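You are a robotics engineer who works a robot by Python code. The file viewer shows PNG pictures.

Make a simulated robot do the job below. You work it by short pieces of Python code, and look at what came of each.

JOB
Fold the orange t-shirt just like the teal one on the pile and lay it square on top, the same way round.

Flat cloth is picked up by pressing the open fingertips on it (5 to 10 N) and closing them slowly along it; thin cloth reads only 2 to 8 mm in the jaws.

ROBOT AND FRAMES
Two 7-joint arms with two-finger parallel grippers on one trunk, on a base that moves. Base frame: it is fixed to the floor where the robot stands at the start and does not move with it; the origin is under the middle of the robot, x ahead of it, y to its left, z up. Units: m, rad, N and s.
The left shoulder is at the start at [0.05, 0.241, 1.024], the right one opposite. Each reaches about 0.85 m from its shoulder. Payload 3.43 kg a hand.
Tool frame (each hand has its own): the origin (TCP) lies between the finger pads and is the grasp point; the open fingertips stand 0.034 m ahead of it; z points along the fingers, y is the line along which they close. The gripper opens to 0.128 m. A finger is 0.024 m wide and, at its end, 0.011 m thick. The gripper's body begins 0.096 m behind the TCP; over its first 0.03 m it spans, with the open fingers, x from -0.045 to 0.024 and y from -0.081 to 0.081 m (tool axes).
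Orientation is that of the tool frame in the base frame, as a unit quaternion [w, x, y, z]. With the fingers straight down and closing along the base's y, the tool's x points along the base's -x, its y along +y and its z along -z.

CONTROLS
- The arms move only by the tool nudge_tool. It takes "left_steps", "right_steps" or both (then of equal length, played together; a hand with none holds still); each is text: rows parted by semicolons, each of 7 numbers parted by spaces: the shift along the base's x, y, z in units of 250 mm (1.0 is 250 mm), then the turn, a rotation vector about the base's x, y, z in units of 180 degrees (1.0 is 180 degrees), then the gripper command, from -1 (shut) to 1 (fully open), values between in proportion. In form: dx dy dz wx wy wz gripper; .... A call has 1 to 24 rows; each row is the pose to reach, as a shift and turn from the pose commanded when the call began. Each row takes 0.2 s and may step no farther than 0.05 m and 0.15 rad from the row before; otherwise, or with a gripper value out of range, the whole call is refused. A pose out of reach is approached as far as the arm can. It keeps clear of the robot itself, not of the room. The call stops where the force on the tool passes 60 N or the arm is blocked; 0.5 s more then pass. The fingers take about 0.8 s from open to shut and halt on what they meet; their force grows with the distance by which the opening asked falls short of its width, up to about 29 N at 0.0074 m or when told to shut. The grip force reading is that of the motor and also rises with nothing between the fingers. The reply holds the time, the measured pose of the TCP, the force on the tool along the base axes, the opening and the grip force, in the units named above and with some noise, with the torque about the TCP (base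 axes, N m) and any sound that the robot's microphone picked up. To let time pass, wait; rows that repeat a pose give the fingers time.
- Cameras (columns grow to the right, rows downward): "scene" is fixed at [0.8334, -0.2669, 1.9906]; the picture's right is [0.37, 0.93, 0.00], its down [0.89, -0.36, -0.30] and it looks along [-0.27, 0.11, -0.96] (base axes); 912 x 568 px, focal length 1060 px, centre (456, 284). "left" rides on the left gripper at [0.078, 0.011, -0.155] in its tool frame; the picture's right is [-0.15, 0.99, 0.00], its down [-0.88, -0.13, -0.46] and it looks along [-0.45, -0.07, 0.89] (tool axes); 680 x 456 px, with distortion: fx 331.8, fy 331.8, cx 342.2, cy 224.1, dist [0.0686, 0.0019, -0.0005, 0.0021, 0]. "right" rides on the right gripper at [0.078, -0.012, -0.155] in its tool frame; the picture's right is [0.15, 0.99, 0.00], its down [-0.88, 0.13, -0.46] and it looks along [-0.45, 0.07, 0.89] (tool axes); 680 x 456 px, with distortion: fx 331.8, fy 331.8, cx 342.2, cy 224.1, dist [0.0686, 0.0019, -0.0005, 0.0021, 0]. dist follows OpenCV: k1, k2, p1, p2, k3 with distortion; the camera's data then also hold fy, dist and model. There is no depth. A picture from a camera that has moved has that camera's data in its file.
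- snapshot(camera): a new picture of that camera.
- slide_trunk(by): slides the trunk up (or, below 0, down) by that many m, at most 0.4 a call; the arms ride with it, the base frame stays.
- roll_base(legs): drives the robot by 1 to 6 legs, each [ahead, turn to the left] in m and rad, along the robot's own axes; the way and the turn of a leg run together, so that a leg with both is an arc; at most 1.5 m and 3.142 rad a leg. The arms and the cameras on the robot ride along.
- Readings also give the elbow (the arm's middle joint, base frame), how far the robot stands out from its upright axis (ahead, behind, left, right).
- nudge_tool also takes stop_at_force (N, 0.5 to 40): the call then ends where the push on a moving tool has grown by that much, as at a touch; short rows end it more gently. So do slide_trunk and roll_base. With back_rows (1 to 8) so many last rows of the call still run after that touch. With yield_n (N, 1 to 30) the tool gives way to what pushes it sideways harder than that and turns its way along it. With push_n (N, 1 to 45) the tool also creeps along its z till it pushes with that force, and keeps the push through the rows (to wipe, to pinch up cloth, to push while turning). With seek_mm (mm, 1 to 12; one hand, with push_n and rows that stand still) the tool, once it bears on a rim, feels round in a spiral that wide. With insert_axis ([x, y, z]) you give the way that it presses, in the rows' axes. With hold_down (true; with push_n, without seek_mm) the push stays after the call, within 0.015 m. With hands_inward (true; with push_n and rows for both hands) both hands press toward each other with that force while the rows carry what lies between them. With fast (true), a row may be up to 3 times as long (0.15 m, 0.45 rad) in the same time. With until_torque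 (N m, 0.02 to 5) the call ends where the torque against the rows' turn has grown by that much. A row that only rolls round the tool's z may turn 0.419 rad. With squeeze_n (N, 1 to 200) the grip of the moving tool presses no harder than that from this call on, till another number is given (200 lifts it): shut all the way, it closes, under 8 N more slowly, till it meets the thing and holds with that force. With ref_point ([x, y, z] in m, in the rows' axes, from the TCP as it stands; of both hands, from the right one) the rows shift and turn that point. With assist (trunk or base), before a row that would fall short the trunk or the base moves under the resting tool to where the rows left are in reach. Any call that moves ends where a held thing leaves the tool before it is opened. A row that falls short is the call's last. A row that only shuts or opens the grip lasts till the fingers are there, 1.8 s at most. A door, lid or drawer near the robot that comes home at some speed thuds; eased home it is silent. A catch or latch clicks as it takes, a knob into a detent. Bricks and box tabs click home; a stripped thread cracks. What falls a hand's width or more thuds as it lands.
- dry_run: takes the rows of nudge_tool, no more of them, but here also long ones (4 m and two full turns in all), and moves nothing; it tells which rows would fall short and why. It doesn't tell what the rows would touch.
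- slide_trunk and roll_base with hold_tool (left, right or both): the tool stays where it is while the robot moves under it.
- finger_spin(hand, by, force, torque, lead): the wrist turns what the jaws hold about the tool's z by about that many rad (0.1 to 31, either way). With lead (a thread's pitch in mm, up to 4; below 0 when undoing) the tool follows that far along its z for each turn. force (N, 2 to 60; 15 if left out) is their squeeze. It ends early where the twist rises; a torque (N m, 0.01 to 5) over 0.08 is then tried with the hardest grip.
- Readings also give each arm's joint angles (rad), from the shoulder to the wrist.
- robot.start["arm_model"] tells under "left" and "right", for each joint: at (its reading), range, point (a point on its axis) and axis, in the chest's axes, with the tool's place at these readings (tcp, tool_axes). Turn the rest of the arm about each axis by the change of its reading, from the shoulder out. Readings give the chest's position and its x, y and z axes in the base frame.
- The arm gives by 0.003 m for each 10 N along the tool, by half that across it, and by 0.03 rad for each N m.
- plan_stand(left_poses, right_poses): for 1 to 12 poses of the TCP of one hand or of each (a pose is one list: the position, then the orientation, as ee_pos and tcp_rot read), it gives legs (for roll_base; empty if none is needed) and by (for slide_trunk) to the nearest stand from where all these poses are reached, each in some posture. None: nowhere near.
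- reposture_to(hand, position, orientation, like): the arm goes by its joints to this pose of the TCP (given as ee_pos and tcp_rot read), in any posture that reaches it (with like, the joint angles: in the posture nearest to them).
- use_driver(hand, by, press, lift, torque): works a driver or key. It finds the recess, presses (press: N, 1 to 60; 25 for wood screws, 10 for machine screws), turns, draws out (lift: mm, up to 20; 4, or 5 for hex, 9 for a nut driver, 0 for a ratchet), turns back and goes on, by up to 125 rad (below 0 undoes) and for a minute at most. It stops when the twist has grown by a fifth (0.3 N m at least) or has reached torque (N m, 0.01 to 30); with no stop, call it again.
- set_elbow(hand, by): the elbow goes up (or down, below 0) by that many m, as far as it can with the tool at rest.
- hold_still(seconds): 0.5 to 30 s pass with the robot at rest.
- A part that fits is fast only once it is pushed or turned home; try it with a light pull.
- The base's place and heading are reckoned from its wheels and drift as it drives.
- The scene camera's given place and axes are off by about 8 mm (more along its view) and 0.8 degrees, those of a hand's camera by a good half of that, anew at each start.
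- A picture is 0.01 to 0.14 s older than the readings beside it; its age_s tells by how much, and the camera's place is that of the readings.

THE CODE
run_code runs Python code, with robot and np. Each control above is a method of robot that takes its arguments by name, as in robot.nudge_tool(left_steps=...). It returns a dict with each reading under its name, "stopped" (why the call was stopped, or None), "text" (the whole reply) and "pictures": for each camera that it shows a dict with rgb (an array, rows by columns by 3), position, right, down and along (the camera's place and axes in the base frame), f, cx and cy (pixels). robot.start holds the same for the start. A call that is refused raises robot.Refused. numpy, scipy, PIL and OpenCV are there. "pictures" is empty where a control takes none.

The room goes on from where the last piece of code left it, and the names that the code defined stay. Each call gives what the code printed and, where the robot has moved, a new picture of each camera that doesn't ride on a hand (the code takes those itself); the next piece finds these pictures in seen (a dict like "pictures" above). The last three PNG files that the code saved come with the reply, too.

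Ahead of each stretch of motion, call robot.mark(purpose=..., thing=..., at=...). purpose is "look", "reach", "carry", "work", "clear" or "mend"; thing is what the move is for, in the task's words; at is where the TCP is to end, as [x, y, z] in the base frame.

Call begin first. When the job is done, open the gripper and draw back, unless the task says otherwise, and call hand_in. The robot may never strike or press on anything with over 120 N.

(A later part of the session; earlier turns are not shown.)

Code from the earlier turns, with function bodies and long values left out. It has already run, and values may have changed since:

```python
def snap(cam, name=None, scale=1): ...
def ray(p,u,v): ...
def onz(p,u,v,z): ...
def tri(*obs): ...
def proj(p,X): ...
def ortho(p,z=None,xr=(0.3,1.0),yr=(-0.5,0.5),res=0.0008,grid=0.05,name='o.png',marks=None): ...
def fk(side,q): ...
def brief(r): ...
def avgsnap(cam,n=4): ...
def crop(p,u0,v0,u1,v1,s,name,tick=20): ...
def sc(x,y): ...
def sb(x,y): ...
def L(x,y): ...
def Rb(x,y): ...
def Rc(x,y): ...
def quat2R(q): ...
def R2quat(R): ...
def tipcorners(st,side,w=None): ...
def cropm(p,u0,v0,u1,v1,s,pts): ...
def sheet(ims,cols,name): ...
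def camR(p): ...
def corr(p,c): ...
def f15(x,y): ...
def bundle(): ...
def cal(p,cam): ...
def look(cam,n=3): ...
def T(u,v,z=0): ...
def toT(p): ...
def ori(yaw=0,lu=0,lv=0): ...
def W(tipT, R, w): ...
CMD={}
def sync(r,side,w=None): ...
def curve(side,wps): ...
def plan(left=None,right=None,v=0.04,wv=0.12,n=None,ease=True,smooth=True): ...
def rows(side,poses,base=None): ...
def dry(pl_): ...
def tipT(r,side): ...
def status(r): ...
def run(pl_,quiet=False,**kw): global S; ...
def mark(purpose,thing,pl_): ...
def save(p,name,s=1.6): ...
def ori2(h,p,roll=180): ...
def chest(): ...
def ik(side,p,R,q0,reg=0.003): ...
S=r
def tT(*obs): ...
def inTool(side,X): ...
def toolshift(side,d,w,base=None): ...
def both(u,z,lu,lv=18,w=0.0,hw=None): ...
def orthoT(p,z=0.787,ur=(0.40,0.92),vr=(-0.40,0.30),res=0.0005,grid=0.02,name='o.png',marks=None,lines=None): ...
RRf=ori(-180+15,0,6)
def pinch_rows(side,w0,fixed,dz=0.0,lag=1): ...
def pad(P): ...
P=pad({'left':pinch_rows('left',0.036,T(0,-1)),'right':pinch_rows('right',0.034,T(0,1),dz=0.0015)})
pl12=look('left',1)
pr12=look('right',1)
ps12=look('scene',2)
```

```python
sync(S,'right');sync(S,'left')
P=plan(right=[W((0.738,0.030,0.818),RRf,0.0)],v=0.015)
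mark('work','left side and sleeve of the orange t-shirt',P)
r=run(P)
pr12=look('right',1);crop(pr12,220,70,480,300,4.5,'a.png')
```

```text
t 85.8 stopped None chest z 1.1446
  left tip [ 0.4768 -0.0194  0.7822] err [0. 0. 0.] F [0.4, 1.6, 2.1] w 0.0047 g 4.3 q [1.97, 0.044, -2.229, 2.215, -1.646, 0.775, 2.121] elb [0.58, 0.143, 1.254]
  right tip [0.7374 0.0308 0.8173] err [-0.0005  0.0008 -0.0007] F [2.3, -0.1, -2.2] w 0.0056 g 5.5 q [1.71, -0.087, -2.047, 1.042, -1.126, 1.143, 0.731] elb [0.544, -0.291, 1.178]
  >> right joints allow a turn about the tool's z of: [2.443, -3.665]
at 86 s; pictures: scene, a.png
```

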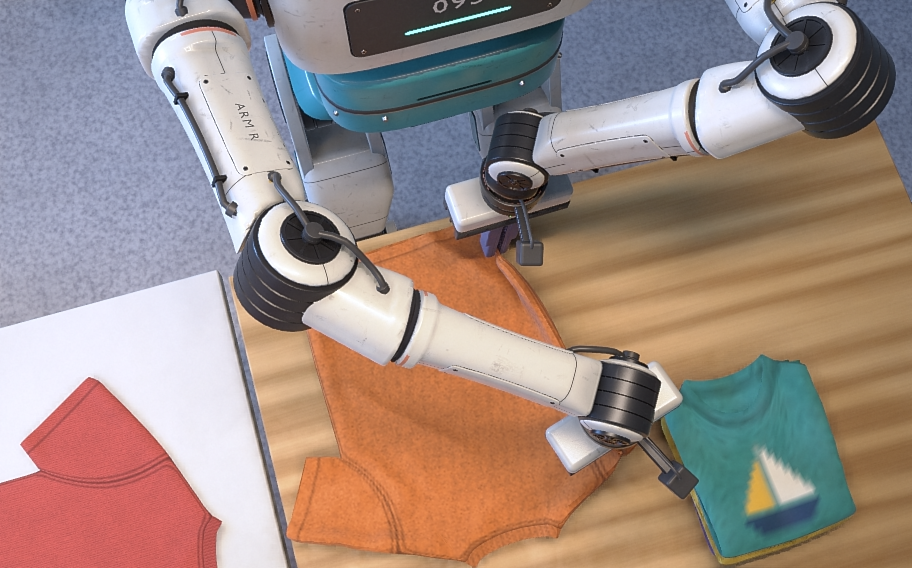

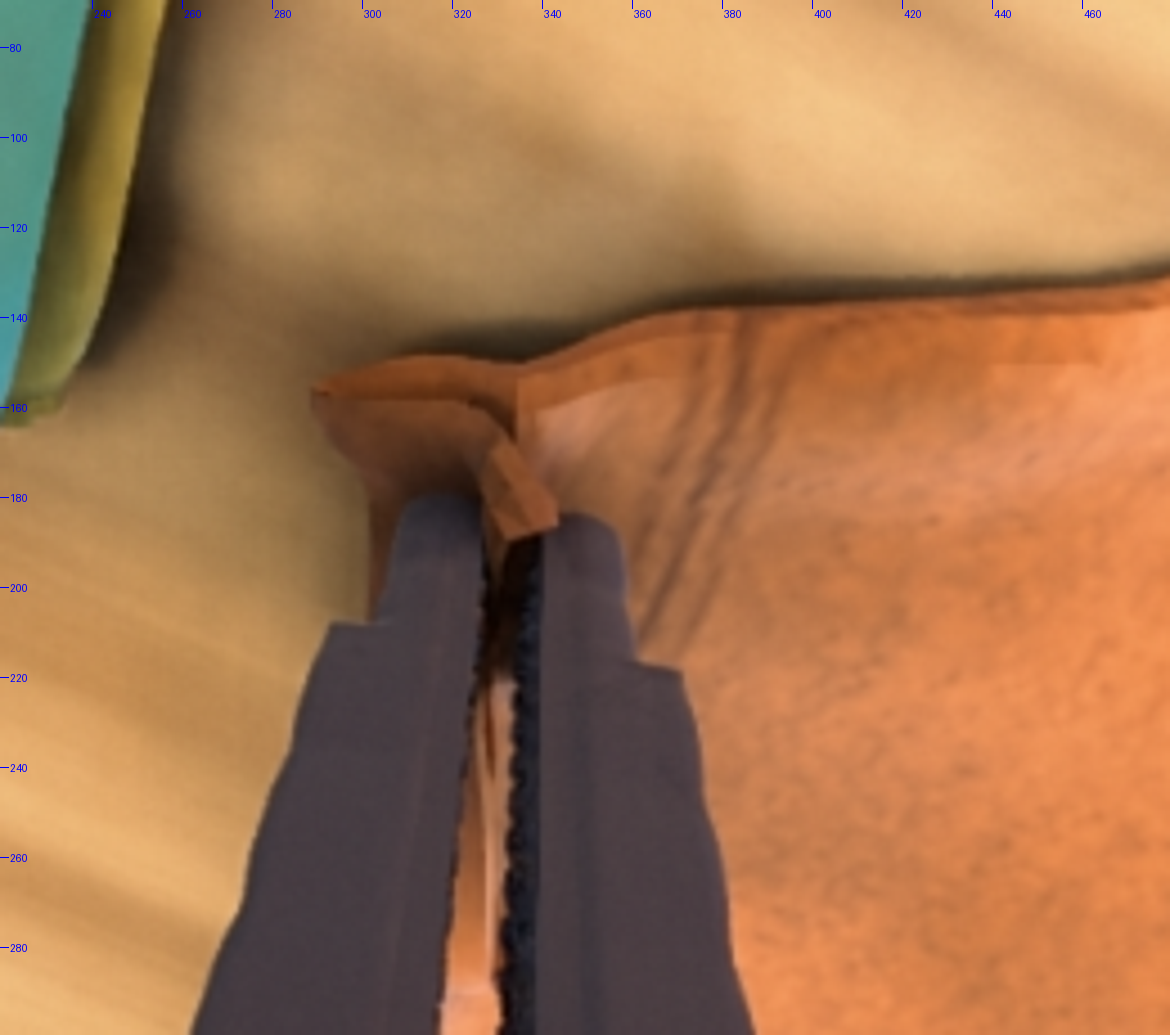

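```python
a=W((0.737,0.042,0.799),RRf,0.0)
P=plan(right=[a],v=0.012)
P['right']+= [a[:2]+(0.015,)]*5
mark('mend','left sleeve of the orange t-shirt',P)
r=run(P)
pr12=look('right',1);crop(pr12,220,70,480,300,4.5,'a.png')
```

```text
t 88.5 stopped None chest z 1.1446
  left tip [ 0.4769 -0.0195  0.7822] err [0.0001 0.     0.    ] F [0.3, 1.6, 2.4] w 0.0047 g 3.9 q [1.97, 0.044, -2.229, 2.215, -1.646, 0.775, 2.121] elb [0.58, 0.143, 1.254]
  right tip [0.7368 0.0418 0.7982] err [-0.0002 -0.0001 -0.0008] F [2.4, -0.2, -1.3] w 0.0146 g 0.0 q [1.663, -0.133, -2.058, 0.981, -1.136, 1.131, 0.724] elb [0.545, -0.278, 1.164]
  >> right joints allow a turn about the tool's z of: [2.443, -3.665]
at 89 s; pictures: scene, a.png
```

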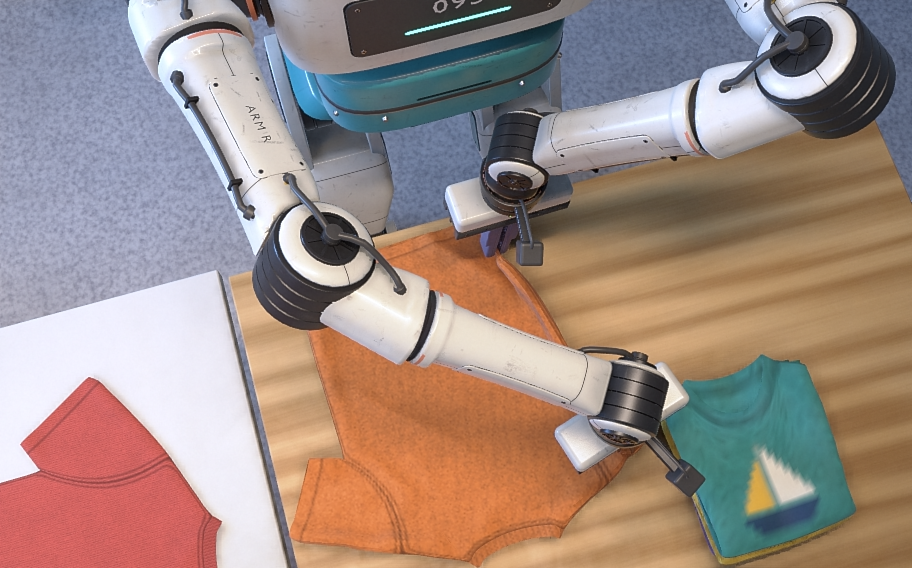

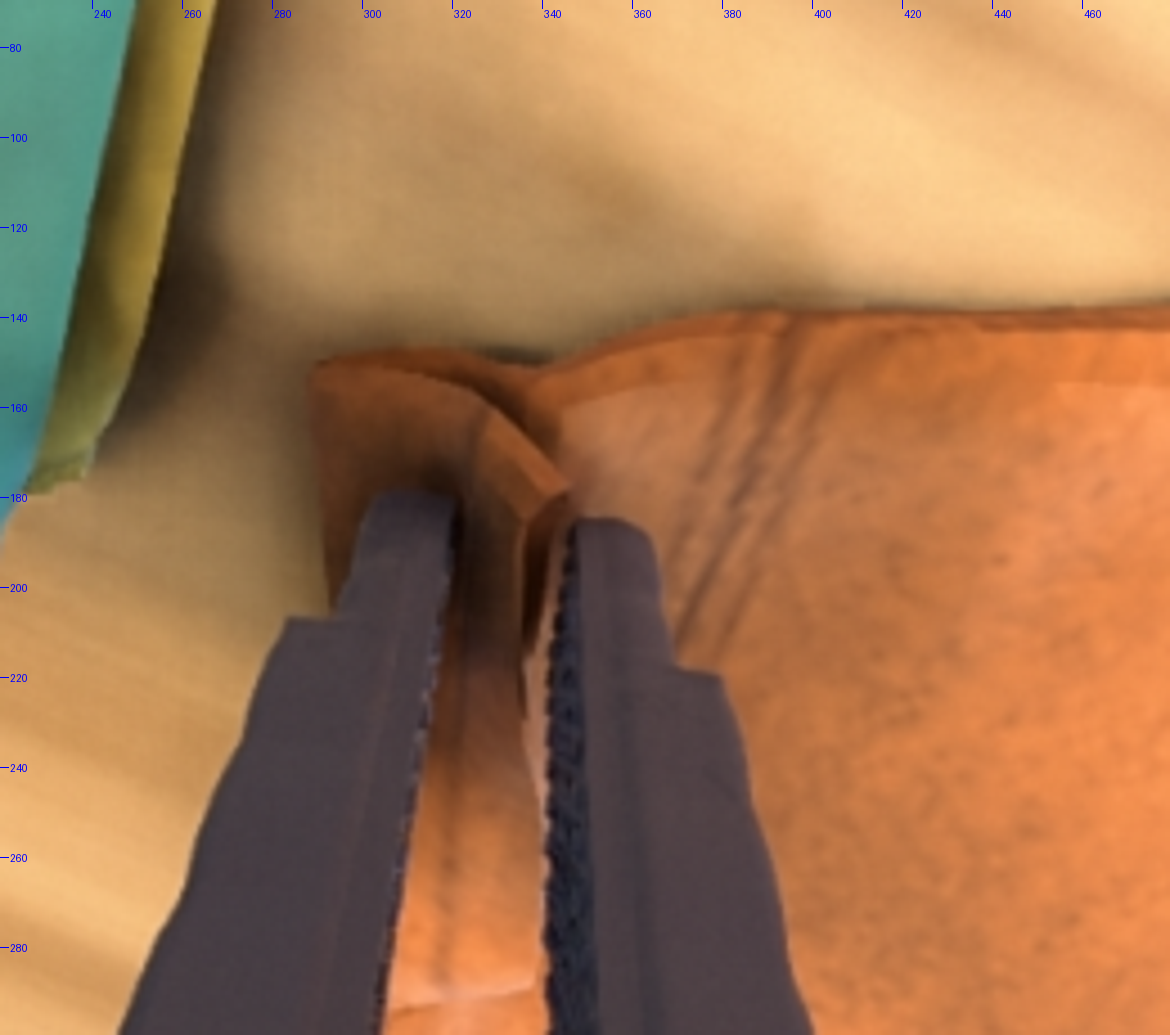

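```python
P={'right':[a[:2]+(0.0,)]}
mark('mend','left sleeve of the orange t-shirt',P)
r=run(P,quiet=True); print(r['right_width'],r['right_grip_force'])
P=plan(right=[W((0.735,0.035,0.835),RRf,0.0)],v=0.018)
mark('work','left side and sleeve of the orange t-shirt',P)
r=run(P)
pr12=look('right',1);crop(pr12,220,70,480,300,4.5,'a.png');ps12=look('scene',2);orthoT(ps12)
```

```text
0.0038 29.2
t 90.6 stopped None chest z 1.1446
  left tip [ 0.4768 -0.0195  0.7822] err [0. 0. 0.] F [0.5, 1.6, 2.1] w 0.0047 g 3.8 q [1.97, 0.044, -2.229, 2.215, -1.646, 0.775, 2.121] elb [0.58, 0.143, 1.254]
  right tip [0.7344 0.0356 0.8344] err [-0.0005  0.0007 -0.0006] F [2.4, 0.1, -1.5] w 0.0038 g 28.5 q [1.738, -0.091, -2.026, 1.051, -1.117, 1.171, 0.745] elb [0.543, -0.29, 1.187]
  >> right joints allow a turn about the tool's z of: [2.443, -3.665]
at 91 s; pictures: scene, a.png, o.png
```

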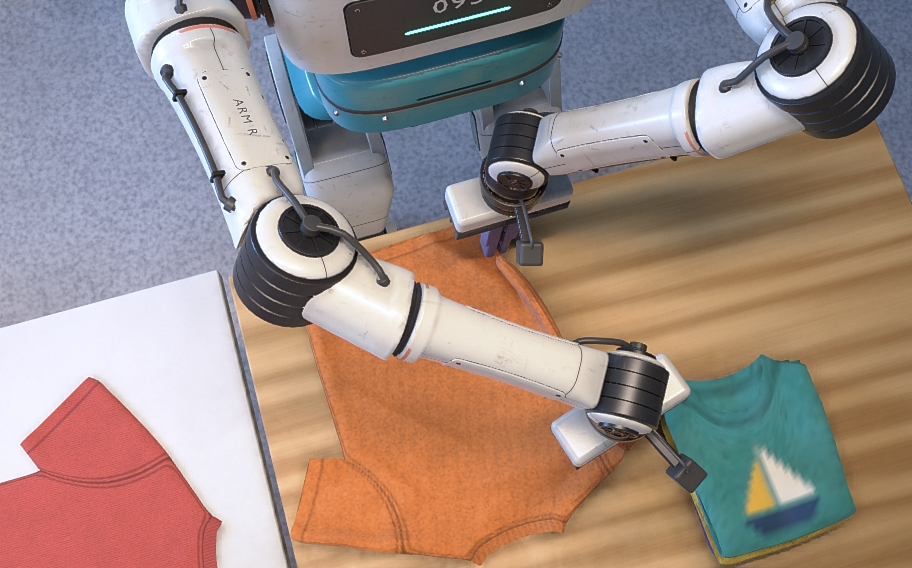

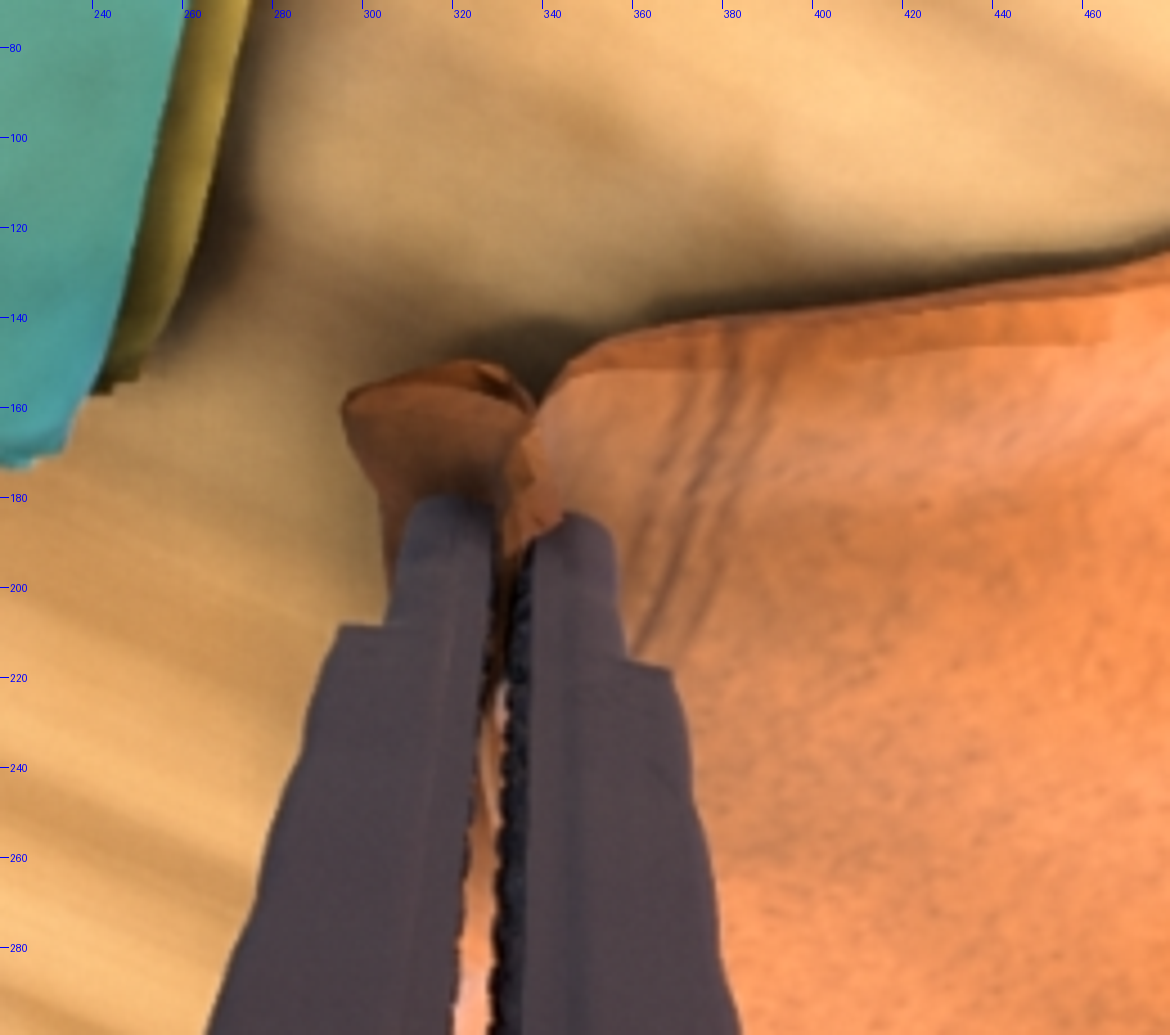

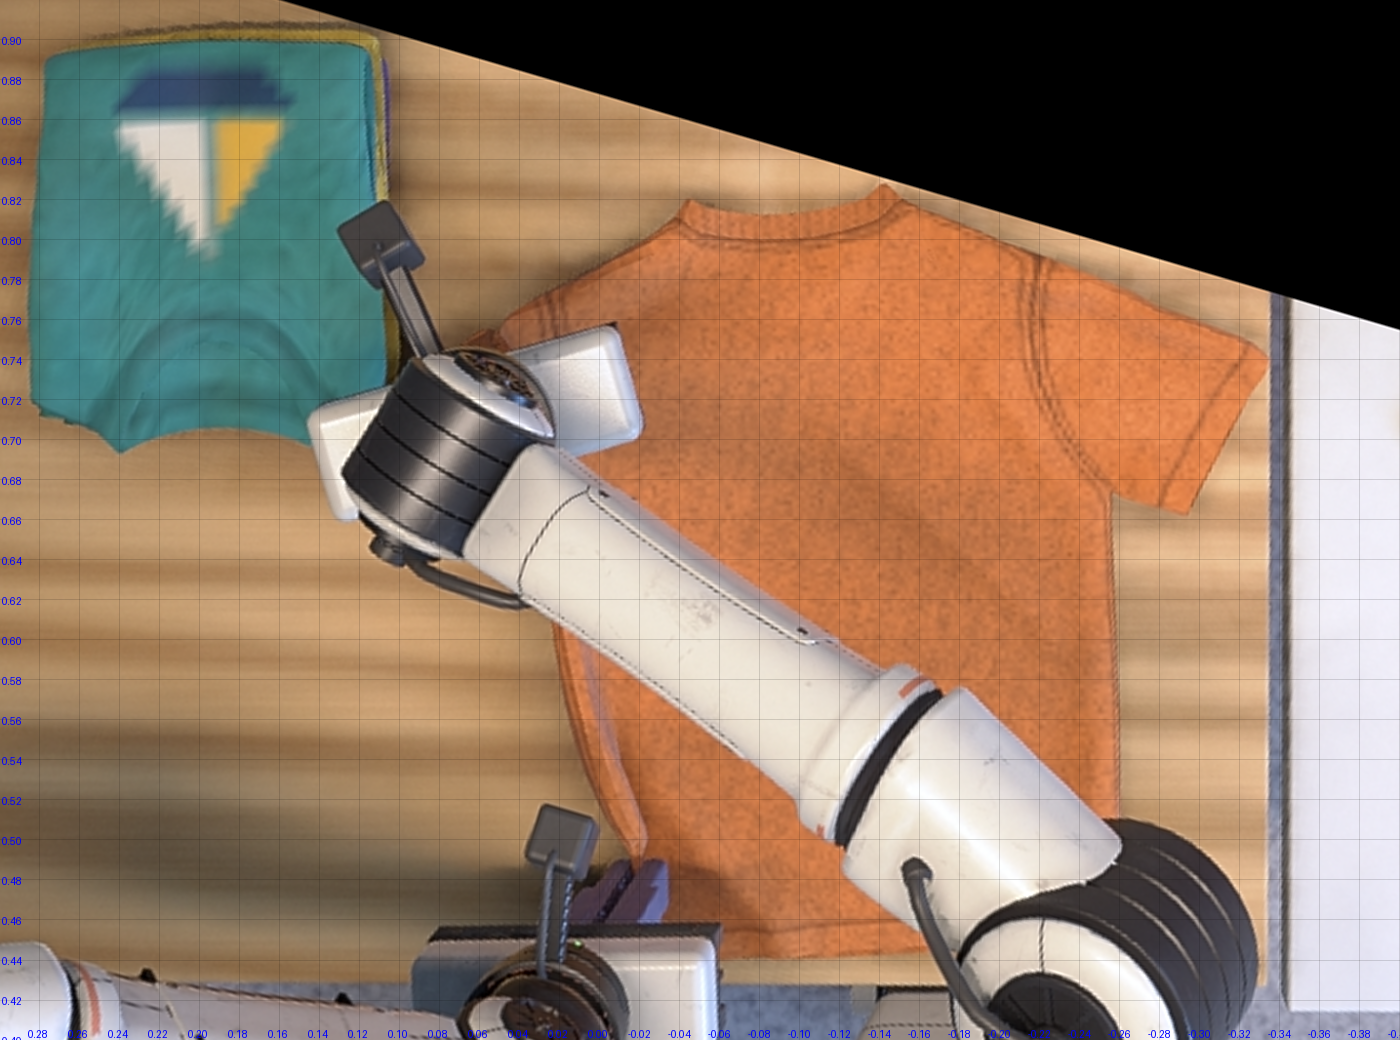

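```python
a=W((0.736,0.042,0.798),RRf,0.0)
P=plan(right=[a],v=0.015)
P['right']+= [a[:2]+(0.016,)]*4
P['right']+= [W((0.735,0.046,0.801),RRf,0.016),W((0.734,0.051,0.804),RRf,0.016),W((0.733,0.056,0.805),RRf,0.016)]
mark('mend','left sleeve of the orange t-shirt',P)
r=run(P)
pr12=look('right',1);crop(pr12,240,90,440,300,5.5,'a.png')
```

```text
t 93.8 stopped None chest z 1.1446
  left tip [ 0.4769 -0.0195  0.7822] err [0.0001 0.     0.    ] F [0.4, 1.6, 2.3] w 0.0047 g 3.9 q [1.97, 0.044, -2.229, 2.215, -1.646, 0.775, 2.121] elb [0.58, 0.143, 1.254]
  right tip [0.7327 0.0565 0.8045] err [-0.0001  0.0005 -0.0005] F [2.5, 0.5, -0.6] w 0.0157 g 0.1 q [1.663, -0.169, -2.042, 0.949, -1.136, 1.154, 0.737] elb [0.544, -0.266, 1.164]
  >> right joints allow a turn about the tool's z of: [2.269, -3.665]
at 94 s; pictures: scene, a.png
```

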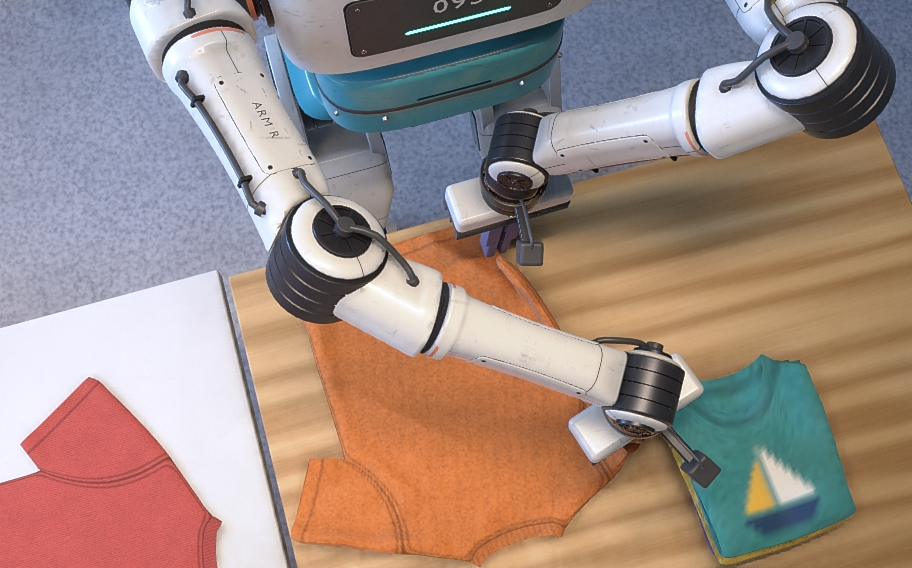

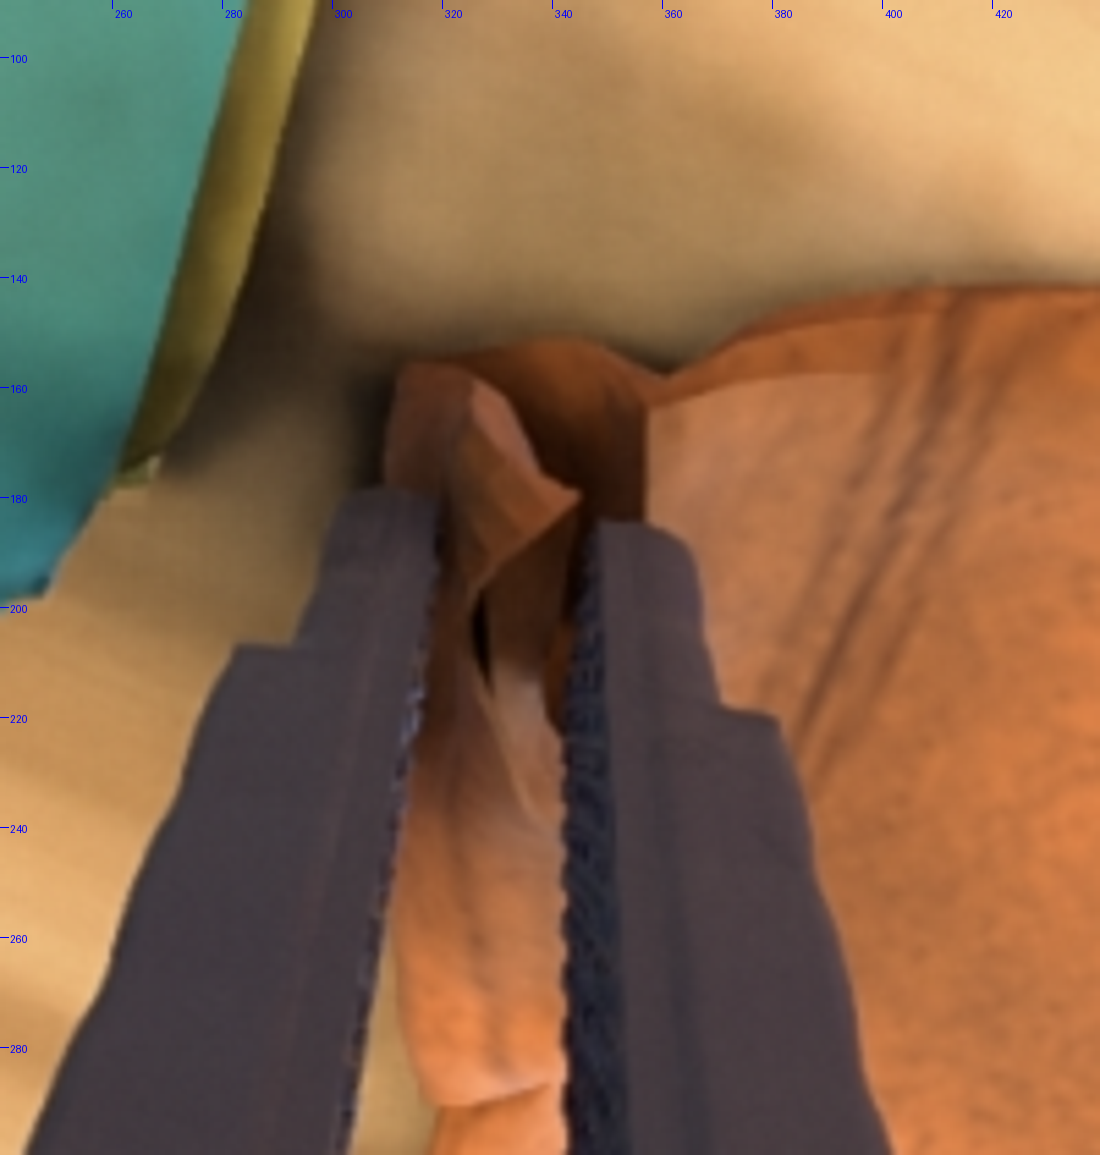

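```python
P={'right':[W((0.733,0.057,0.803),RRf,0.0)]}
mark('mend','left sleeve of the orange t-shirt',P)
r=run(P,quiet=True); print(r['right_width'],r['right_grip_force'])
assert r['right_width']<0.0035 and r['right_width']>0.001
far=[((0.731,0.042,0.852),12),((0.73,-0.018,0.874),0),((0.729,-0.085,0.85),-12),((0.729,-0.124,0.814),-18),((0.729,-0.135,0.796),-20)]
near=[(0.477,-0.023,0.794),(0.478,-0.041,0.806),(0.479,-0.057,0.802),(0.48,-0.065,0.795),(0.48,-0.067,0.791)]
P=plan(right=[W(p,ori(-180+y,0,6),0.0) for p,y in far],left=[W(p,ori(184,0,-4+2*i),0.0) for i,p in enumerate(near)],v=0.02,wv=0.08)
d=dry(P)
assert 'every row' in d['text']
mark('work','left side and sleeve of the orange t-shirt',P)
r=run(P)
pr12=look('right',1);pl12=look('left',1);orthoT(pr12,ur=(0.58,0.88),vr=(-0.28,0.1),res=0.0004,name='a.png');orthoT(pl12,ur=(0.40,0.64),vr=(-0.2,0.1),res=0.0004,name='b.png');ps12=look('scene',2);orthoT(ps12)
```

```text
0.0031 28.8
16 rows: every row is in reach
t 99.0 stopped None chest z 1.1444
  left tip [ 0.4796 -0.0671  0.7904] err [-0.0001  0.0002 -0.0006] F [-0.2, 0.3, -0.7] w 0.0043 g 3.8 q [1.936, -0.154, -2.107, 1.97, -1.375, 0.956, 2.025] elb [0.569, 0.082, 1.243]
  right tip [ 0.7289 -0.1342  0.7958] err [ 0.0001  0.0007 -0.0002] F [0.9, 0.9, -0.3] w 0.0031 g 29.0 q [1.815, 0.346, -2.213, 1.456, -1.162, 0.977, 1.244] elb [0.515, -0.423, 1.204]
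  >> left joints allow a turn about the tool's z of: [5.061, -1.047]
  >> right joints allow a turn about the tool's z of: [1.92, -4.189]
at 99 s; pictures: scene, a.png, b.png, o.png
```

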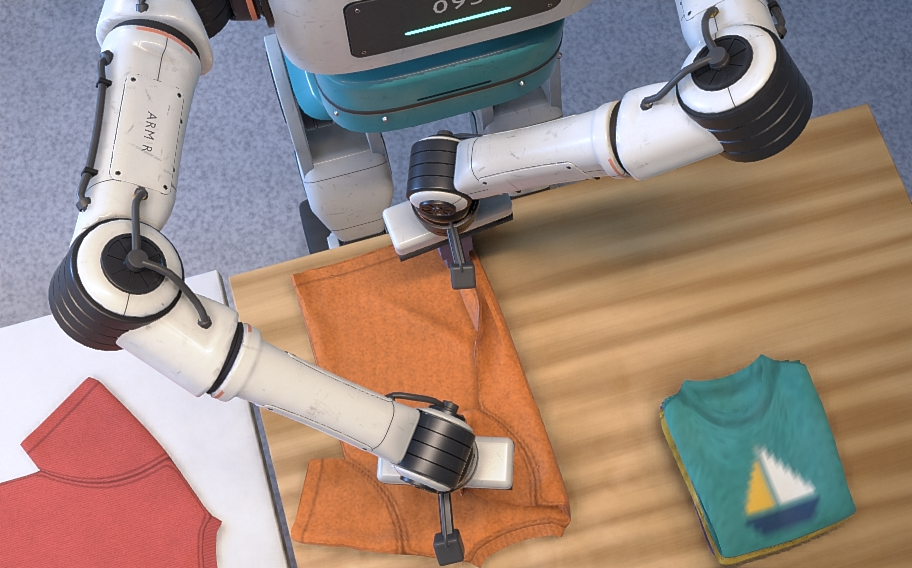

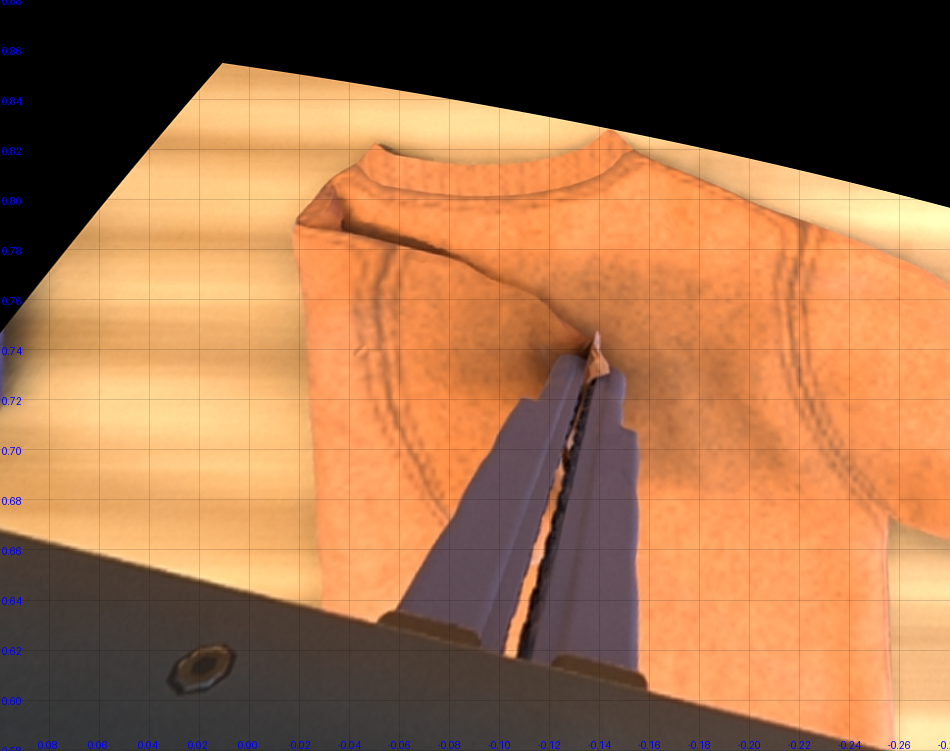

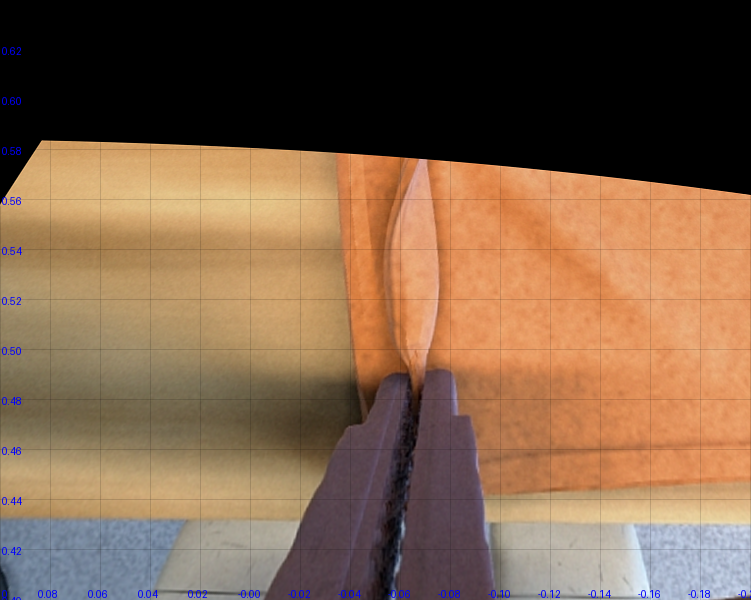

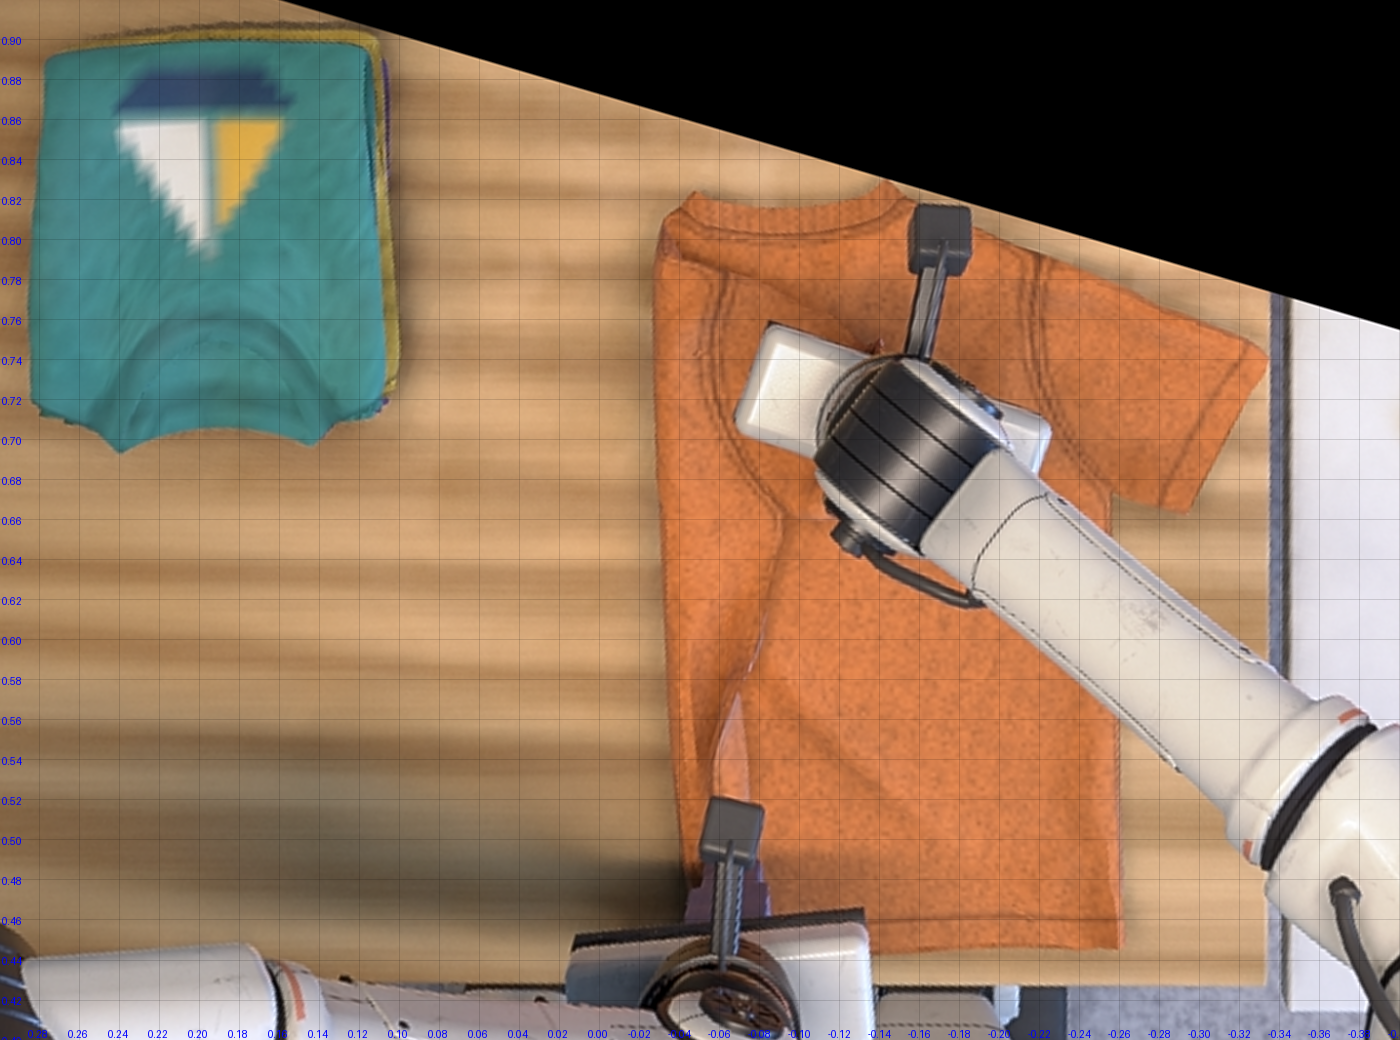

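```python
Rf=ori(-200,0,6)
P=plan(right=[W((0.73,-0.112,0.832),Rf,0.0),W((0.73,-0.082,0.845),Rf,0.0),W((0.73,-0.10,0.815),Rf,0.0),W((0.73,-0.116,0.796),Rf,0.0)],v=0.018)
mark('work','left side and sleeve of the orange t-shirt',P)
r=run(P)
pr12=look('right',1);orthoT(pr12,ur=(0.58,0.88),vr=(-0.28,0.1),res=0.0004,name='a.png');ps12=look('scene',2);orthoT(ps12)
```

```text
t 101.4 stopped None chest z 1.1451
  left tip [ 0.4797 -0.0671  0.7904] err [-0.      0.0001 -0.0006] F [-0.5, 0.4, -0.6] w 0.0043 g 3.2 q [1.934, -0.154, -2.108, 1.969, -1.377, 0.956, 2.025] elb [0.569, 0.082, 1.244]
  right tip [ 0.7295 -0.1152  0.7957] err [-0.0004  0.0007 -0.0003] F [2.2, -0.6, -0.8] w 0.0031 g 28.9 q [1.81, 0.293, -2.213, 1.426, -1.145, 0.974, 1.262] elb [0.521, -0.408, 1.205]
  >> right joints allow a turn about the tool's z of: [1.92, -4.189]
at 101 s; pictures: scene, a.png, o.png
```

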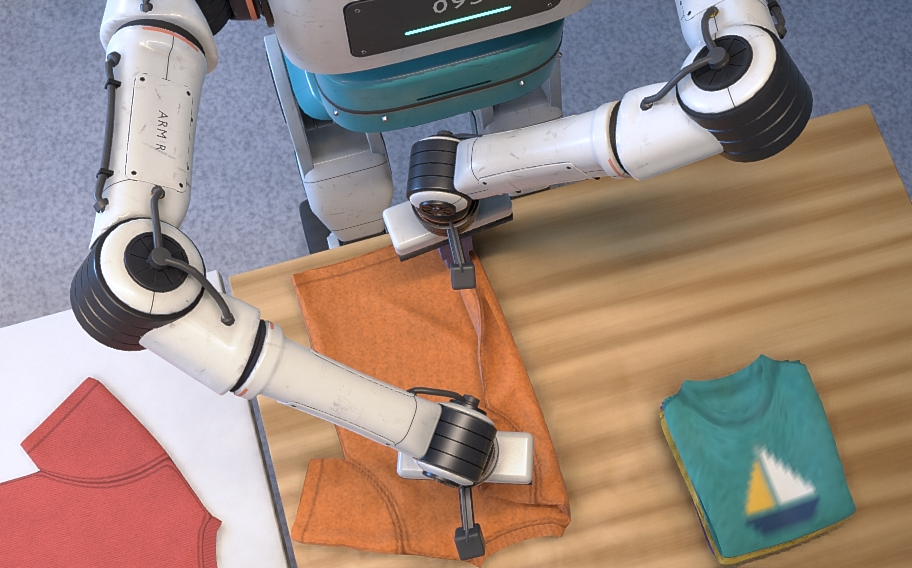

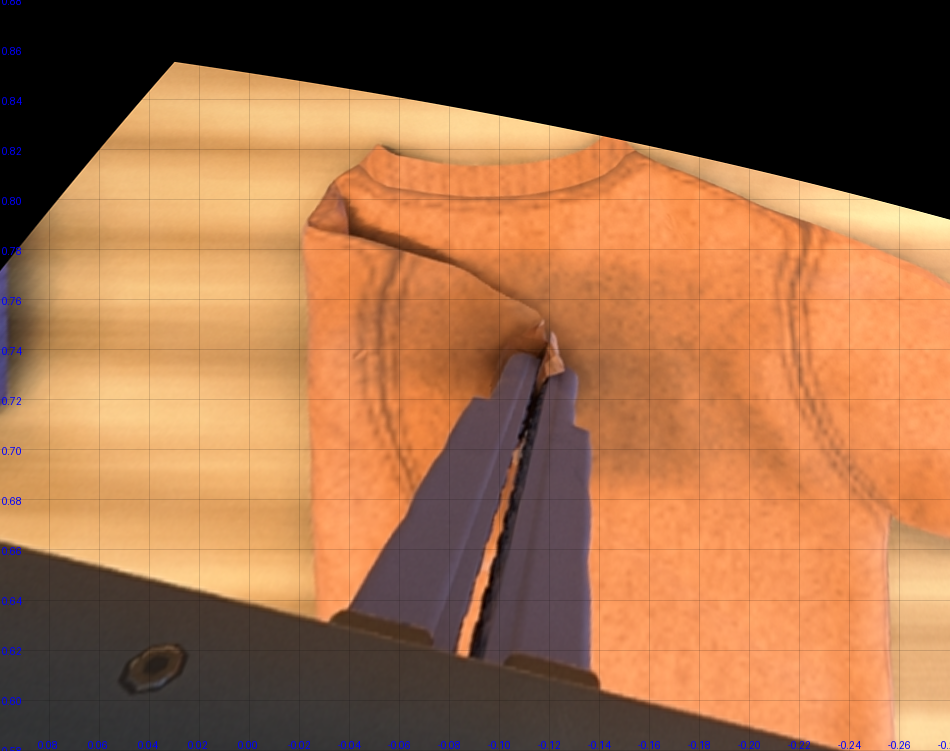

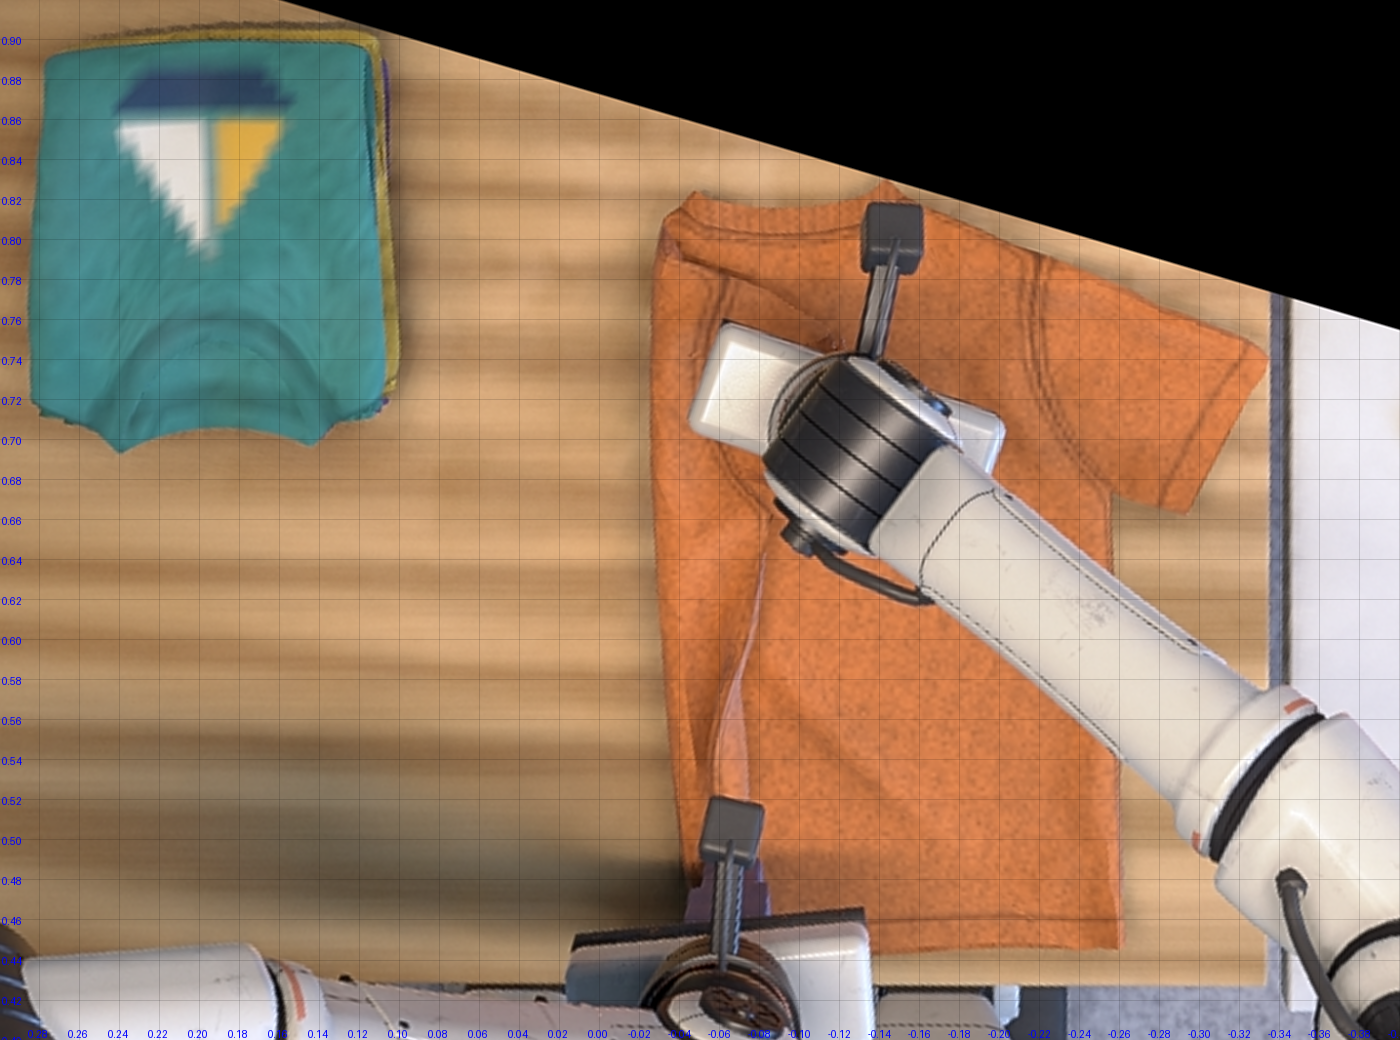

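```python
Ln=ori(184,0,3)
P={'right':[W((0.73,-0.123,0.797),Rf,0.0),W((0.729,-0.131,0.797),Rf,0.0),W((0.729,-0.132,0.797),Rf,0.03),W((0.731,-0.137,0.798),Rf,0.03),W((0.733,-0.145,0.798),Rf,0.03),W((0.735,-0.152,0.798),Rf,0.03)],
   'left':[CMD['left'],CMD['left'],W((0.48,-0.068,0.791),Ln,0.034),W((0.48,-0.073,0.791),Ln,0.034),W((0.481,-0.082,0.792),Ln,0.034),W((0.481,-0.088,0.792),Ln,0.034)]}
mark('clear','left side and sleeve of the orange t-shirt',P)
r=run(P)
pr12=look('right',1);pl12=look('left',1);crop(pl12,200,20,460,280,4,'a.png');crop(pr12,140,40,460,300,3.5,'b.png')
```

```text
t 102.9 stopped None chest z 1.145
  left tip [ 0.4802 -0.0883  0.7905] err [-0.0007 -0.0002 -0.0015] F [-0.2, 0.1, -1.4] w 0.0344 g 0.1 q [1.92, -0.199, -2.087, 1.909, -1.363, 0.97, 2.019] elb [0.566, 0.068, 1.239]
  right tip [ 0.7349 -0.1517  0.7982] err [0.     0.0003 0.0002] F [1.9, -0.4, -1.6] w 0.0301 g 0.1 q [1.82, 0.379, -2.222, 1.445, -1.152, 0.984, 1.197] elb [0.51, -0.433, 1.206]
  >> left joints allow a turn about the tool's z of: [5.061, -1.047]
  >> right joints allow a turn about the tool's z of: [1.92, -4.189]
at 103 s; pictures: scene, a.png, b.png
```

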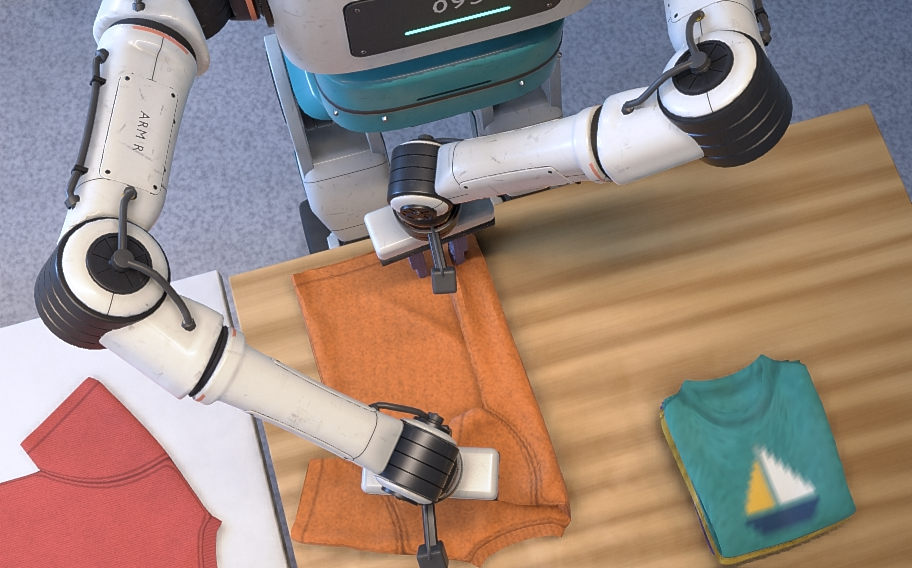

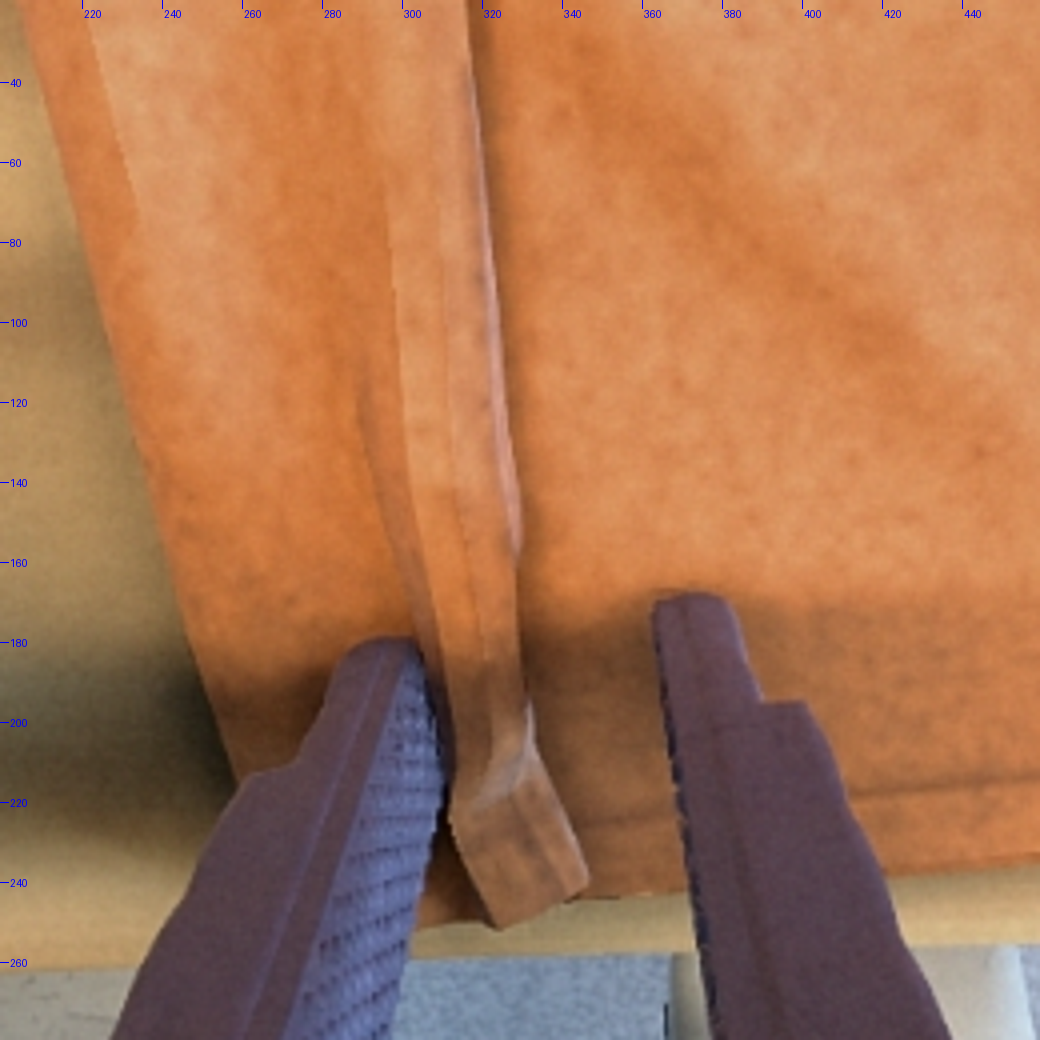

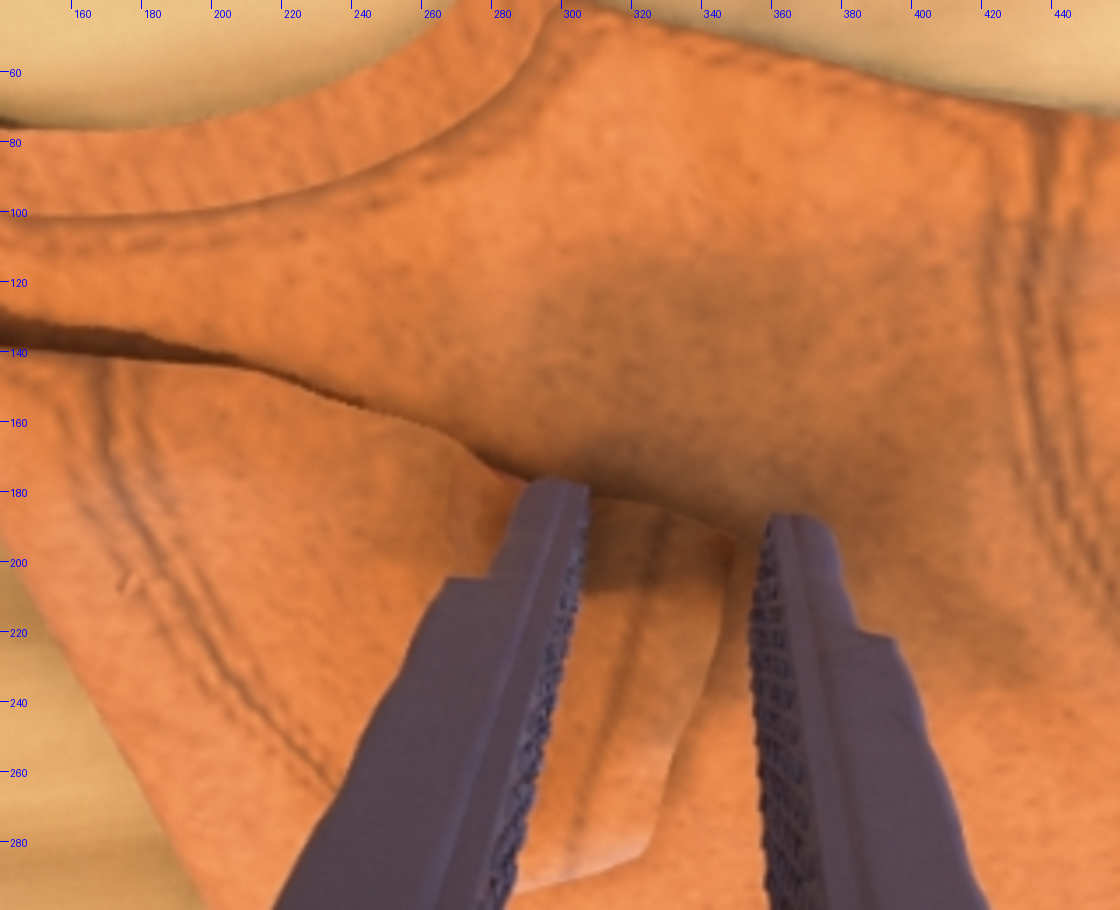

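```python
RLn=ori(181,0,4); RRf=ori(-180-27,0,3)
wl=[W((0.482,-0.103,0.7935),Ln,0.034),W((0.482,-0.125,0.815),Ln,0.034),W((0.481,-0.215,0.835),RLn,0.036),W((0.48,-0.248,0.812),RLn,0.036)]
wr=[W((0.736,-0.156,0.808),Rf,0.03),W((0.734,-0.18,0.828),Rf,0.032),W((0.722,-0.275,0.835),RRf,0.034),W((0.716,-0.311,0.812),RRf,0.034)]
P=plan(left=wl,right=wr,v=0.022,wv=0.1)
d=dry(P)
```

```text
11 rows: left hand would fall short: row 7, 8, 9, 10, 11 (row 7: the arm would meet the robot's body; short by 0.016 m and 0.017 rad; no clear posture reaches the last pose from here; it does with the tool turned by [-0.524, 0.052, 0.0] rad about the base axes; with assist the robot looks for a place from which the rows are in reach)
at 103 s; pictures: scene
```

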